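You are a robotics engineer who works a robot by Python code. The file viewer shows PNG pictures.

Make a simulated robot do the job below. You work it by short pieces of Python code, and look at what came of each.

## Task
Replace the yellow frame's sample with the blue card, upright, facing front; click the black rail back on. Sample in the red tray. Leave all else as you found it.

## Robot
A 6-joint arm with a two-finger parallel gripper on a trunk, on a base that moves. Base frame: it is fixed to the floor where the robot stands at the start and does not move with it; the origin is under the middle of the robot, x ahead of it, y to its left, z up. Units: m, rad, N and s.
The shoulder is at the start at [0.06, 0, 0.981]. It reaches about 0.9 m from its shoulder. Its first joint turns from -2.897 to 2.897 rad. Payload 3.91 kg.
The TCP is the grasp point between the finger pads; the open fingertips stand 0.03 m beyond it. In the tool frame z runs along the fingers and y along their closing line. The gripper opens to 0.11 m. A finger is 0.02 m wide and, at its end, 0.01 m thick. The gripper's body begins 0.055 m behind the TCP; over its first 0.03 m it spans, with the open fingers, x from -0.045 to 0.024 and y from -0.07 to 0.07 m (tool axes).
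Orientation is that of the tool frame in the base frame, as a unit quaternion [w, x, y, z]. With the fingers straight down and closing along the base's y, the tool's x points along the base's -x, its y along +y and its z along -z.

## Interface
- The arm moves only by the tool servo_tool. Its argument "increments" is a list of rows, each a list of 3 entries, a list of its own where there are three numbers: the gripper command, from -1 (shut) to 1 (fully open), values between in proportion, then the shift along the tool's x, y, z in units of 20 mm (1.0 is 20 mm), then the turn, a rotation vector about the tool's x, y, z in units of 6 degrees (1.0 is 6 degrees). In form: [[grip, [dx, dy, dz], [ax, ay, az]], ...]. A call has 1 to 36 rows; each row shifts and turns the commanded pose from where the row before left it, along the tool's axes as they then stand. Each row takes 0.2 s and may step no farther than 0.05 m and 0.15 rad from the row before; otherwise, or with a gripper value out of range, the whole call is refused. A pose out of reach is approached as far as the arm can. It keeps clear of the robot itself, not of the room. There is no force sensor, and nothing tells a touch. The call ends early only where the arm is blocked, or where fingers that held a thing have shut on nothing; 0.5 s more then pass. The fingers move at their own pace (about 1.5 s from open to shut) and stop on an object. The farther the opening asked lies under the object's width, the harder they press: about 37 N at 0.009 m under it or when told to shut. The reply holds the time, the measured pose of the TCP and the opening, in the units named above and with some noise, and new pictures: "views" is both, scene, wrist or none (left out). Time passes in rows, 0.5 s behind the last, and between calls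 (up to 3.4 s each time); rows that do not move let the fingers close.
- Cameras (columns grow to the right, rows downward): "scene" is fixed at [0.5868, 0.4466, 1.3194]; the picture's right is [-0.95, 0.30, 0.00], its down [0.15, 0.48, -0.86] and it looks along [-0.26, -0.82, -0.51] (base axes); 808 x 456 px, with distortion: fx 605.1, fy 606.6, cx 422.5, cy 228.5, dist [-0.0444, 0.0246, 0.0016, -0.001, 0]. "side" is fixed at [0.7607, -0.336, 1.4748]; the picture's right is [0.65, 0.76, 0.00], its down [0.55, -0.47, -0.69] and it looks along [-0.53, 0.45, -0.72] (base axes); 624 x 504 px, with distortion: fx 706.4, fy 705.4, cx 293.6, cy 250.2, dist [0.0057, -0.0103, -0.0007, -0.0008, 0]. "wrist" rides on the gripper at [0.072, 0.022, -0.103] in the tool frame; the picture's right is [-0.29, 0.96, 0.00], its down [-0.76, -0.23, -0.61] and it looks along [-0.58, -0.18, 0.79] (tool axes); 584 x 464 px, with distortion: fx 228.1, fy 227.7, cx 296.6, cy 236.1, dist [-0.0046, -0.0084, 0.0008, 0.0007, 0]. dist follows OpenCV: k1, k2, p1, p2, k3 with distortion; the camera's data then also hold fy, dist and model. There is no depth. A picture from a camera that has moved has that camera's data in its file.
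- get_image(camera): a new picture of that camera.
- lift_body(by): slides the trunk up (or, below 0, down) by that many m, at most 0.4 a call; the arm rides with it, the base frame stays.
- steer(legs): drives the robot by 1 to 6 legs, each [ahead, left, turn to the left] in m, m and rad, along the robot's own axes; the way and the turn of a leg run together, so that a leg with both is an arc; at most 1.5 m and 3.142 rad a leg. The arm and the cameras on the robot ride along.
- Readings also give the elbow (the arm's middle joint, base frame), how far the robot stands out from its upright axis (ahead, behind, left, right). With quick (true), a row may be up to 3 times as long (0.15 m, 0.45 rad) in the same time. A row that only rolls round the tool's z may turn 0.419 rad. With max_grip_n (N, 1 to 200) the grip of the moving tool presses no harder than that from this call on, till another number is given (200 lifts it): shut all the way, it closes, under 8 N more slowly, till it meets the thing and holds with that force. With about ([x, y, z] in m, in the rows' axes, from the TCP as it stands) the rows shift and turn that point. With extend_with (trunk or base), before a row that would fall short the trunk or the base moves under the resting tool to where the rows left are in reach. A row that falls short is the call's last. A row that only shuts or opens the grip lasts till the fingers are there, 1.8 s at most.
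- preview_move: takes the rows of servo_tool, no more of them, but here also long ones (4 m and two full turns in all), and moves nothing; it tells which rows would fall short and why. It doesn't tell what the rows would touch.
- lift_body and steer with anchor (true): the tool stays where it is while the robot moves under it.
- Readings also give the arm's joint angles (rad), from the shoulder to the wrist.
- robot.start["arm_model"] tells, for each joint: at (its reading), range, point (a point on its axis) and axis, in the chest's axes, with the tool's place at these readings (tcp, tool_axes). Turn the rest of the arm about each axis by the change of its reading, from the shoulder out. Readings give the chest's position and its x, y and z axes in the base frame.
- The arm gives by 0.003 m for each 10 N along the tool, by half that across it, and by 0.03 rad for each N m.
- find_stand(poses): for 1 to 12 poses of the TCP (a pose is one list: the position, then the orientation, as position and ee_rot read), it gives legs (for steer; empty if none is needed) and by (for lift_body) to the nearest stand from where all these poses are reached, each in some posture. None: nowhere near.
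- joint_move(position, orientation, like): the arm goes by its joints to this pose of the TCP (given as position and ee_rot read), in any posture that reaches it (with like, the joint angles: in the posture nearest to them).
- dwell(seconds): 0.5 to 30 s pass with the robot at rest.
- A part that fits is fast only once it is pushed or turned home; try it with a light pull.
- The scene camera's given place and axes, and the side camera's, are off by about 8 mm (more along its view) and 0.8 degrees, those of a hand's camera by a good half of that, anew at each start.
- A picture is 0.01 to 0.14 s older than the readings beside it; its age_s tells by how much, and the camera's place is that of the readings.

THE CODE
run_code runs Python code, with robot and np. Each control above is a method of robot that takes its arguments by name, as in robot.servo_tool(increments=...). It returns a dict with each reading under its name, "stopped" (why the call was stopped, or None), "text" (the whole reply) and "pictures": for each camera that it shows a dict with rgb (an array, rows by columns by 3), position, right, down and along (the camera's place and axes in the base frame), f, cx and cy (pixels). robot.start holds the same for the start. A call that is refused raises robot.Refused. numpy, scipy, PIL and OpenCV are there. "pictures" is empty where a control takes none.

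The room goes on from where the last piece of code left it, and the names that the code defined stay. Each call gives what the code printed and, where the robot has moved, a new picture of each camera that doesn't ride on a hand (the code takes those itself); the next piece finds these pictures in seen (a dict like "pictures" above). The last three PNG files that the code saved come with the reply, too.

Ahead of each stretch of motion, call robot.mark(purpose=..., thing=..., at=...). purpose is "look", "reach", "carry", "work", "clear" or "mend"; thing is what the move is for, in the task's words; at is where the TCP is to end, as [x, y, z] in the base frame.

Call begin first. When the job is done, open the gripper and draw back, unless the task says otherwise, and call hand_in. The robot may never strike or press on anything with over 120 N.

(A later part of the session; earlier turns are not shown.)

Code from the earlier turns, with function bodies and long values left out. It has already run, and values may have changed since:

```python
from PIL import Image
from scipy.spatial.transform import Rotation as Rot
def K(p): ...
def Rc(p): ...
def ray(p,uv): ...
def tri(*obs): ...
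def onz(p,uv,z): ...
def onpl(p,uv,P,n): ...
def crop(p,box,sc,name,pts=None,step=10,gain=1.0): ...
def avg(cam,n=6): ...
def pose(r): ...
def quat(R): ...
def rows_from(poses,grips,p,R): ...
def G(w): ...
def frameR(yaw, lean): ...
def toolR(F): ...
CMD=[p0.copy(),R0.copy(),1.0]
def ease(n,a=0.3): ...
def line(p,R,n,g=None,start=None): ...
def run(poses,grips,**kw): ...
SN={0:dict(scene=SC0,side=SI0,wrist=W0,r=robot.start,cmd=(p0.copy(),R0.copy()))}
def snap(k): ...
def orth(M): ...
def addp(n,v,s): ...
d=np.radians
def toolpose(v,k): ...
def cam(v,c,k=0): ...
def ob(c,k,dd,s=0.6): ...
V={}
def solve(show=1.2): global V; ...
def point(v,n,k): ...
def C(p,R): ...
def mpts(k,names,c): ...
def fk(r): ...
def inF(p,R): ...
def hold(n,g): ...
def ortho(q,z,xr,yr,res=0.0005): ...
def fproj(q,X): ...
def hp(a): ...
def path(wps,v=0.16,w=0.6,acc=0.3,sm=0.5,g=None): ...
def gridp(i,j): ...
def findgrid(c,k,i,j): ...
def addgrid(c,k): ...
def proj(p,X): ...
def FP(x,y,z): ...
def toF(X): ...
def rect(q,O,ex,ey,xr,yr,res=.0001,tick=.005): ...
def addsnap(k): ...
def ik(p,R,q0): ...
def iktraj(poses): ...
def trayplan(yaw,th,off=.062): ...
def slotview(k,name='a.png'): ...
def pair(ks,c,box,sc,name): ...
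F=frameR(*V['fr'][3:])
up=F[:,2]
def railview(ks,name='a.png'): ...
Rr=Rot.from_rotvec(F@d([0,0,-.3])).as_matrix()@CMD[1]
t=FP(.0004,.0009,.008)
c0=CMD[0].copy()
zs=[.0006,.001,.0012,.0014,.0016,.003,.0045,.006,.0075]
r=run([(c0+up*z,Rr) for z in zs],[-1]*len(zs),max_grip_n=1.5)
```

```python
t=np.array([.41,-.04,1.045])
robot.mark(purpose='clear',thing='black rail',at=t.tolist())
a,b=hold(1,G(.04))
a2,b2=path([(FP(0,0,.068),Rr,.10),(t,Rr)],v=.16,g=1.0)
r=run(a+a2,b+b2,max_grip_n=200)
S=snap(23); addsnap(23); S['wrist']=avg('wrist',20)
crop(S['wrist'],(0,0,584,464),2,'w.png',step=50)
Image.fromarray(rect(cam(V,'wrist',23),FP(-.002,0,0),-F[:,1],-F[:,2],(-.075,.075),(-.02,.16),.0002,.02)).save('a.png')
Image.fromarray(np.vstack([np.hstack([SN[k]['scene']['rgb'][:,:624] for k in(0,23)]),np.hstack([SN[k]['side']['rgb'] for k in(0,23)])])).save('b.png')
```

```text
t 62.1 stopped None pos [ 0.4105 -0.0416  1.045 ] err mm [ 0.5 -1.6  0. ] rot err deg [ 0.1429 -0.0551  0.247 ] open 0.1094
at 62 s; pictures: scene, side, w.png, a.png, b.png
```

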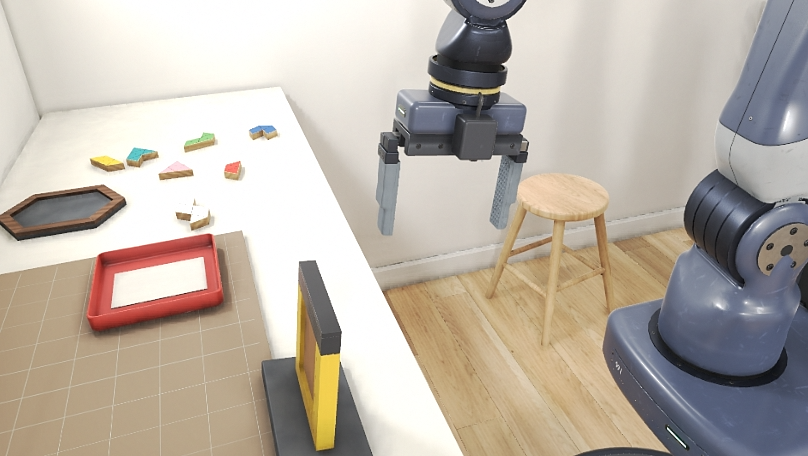

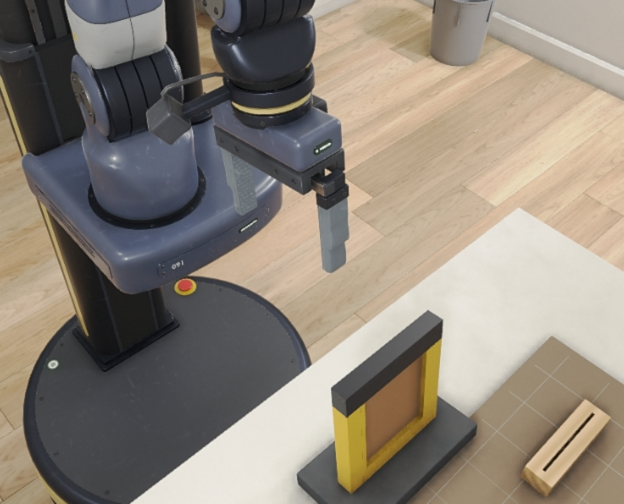

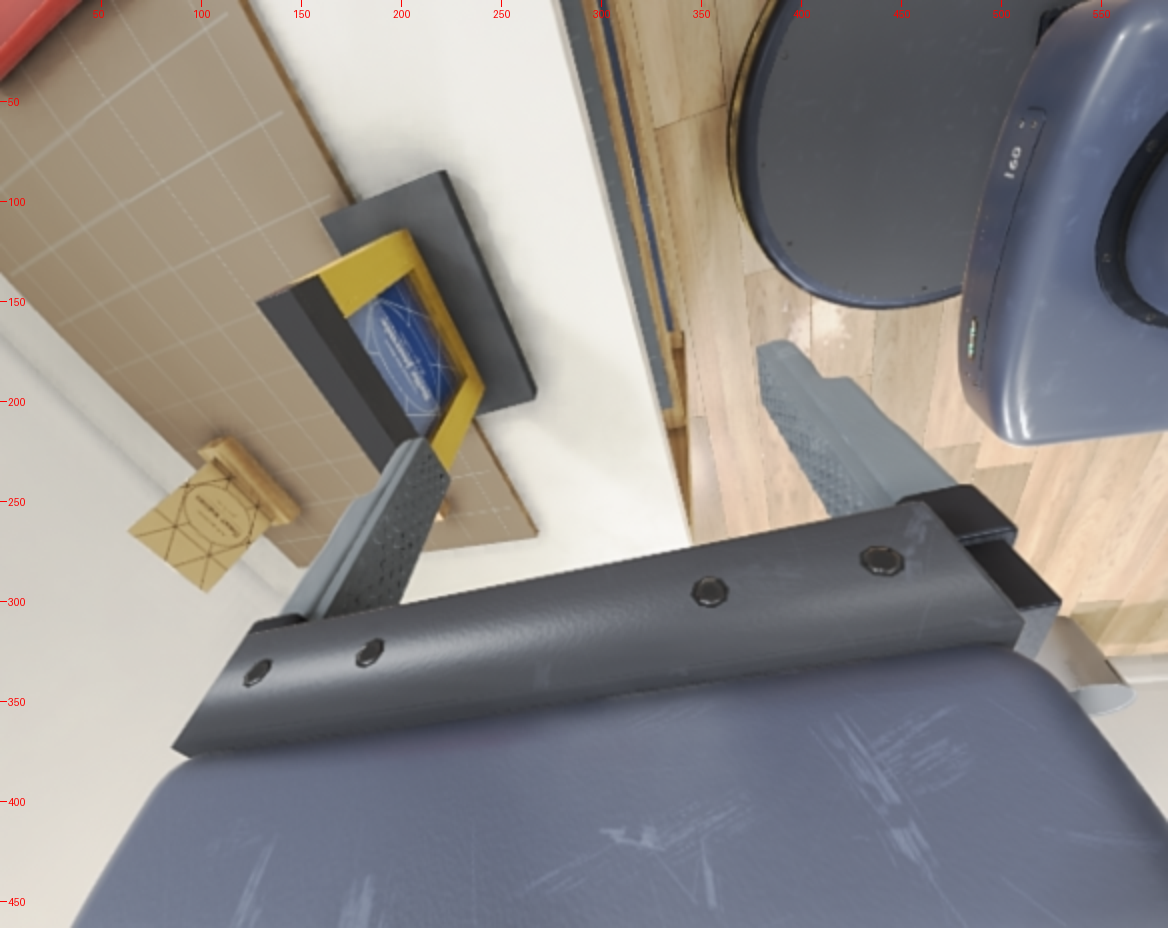

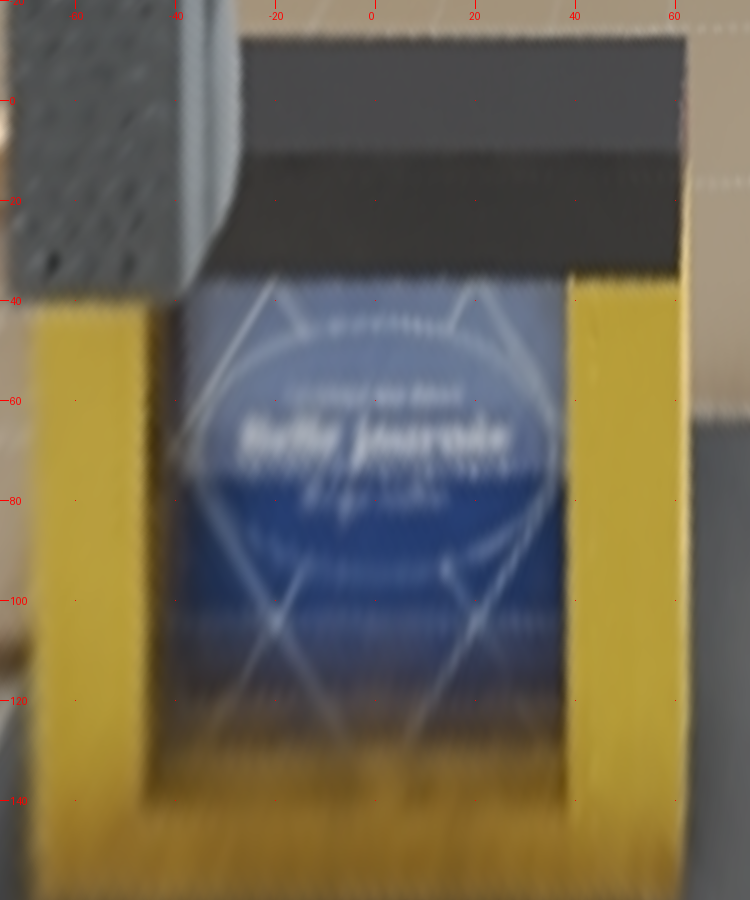

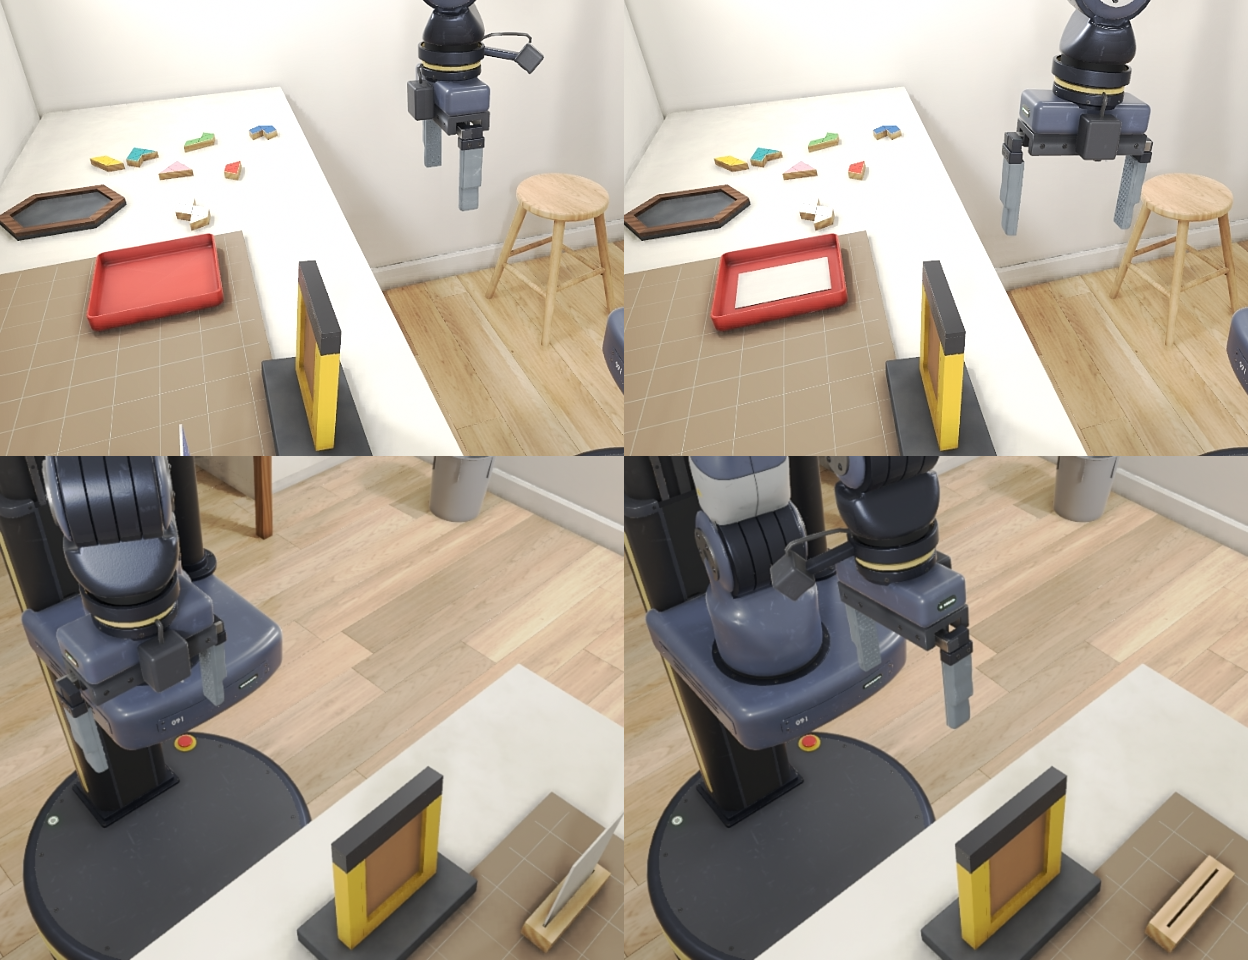

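Request:
hand_in()

```text
Handed in.
```

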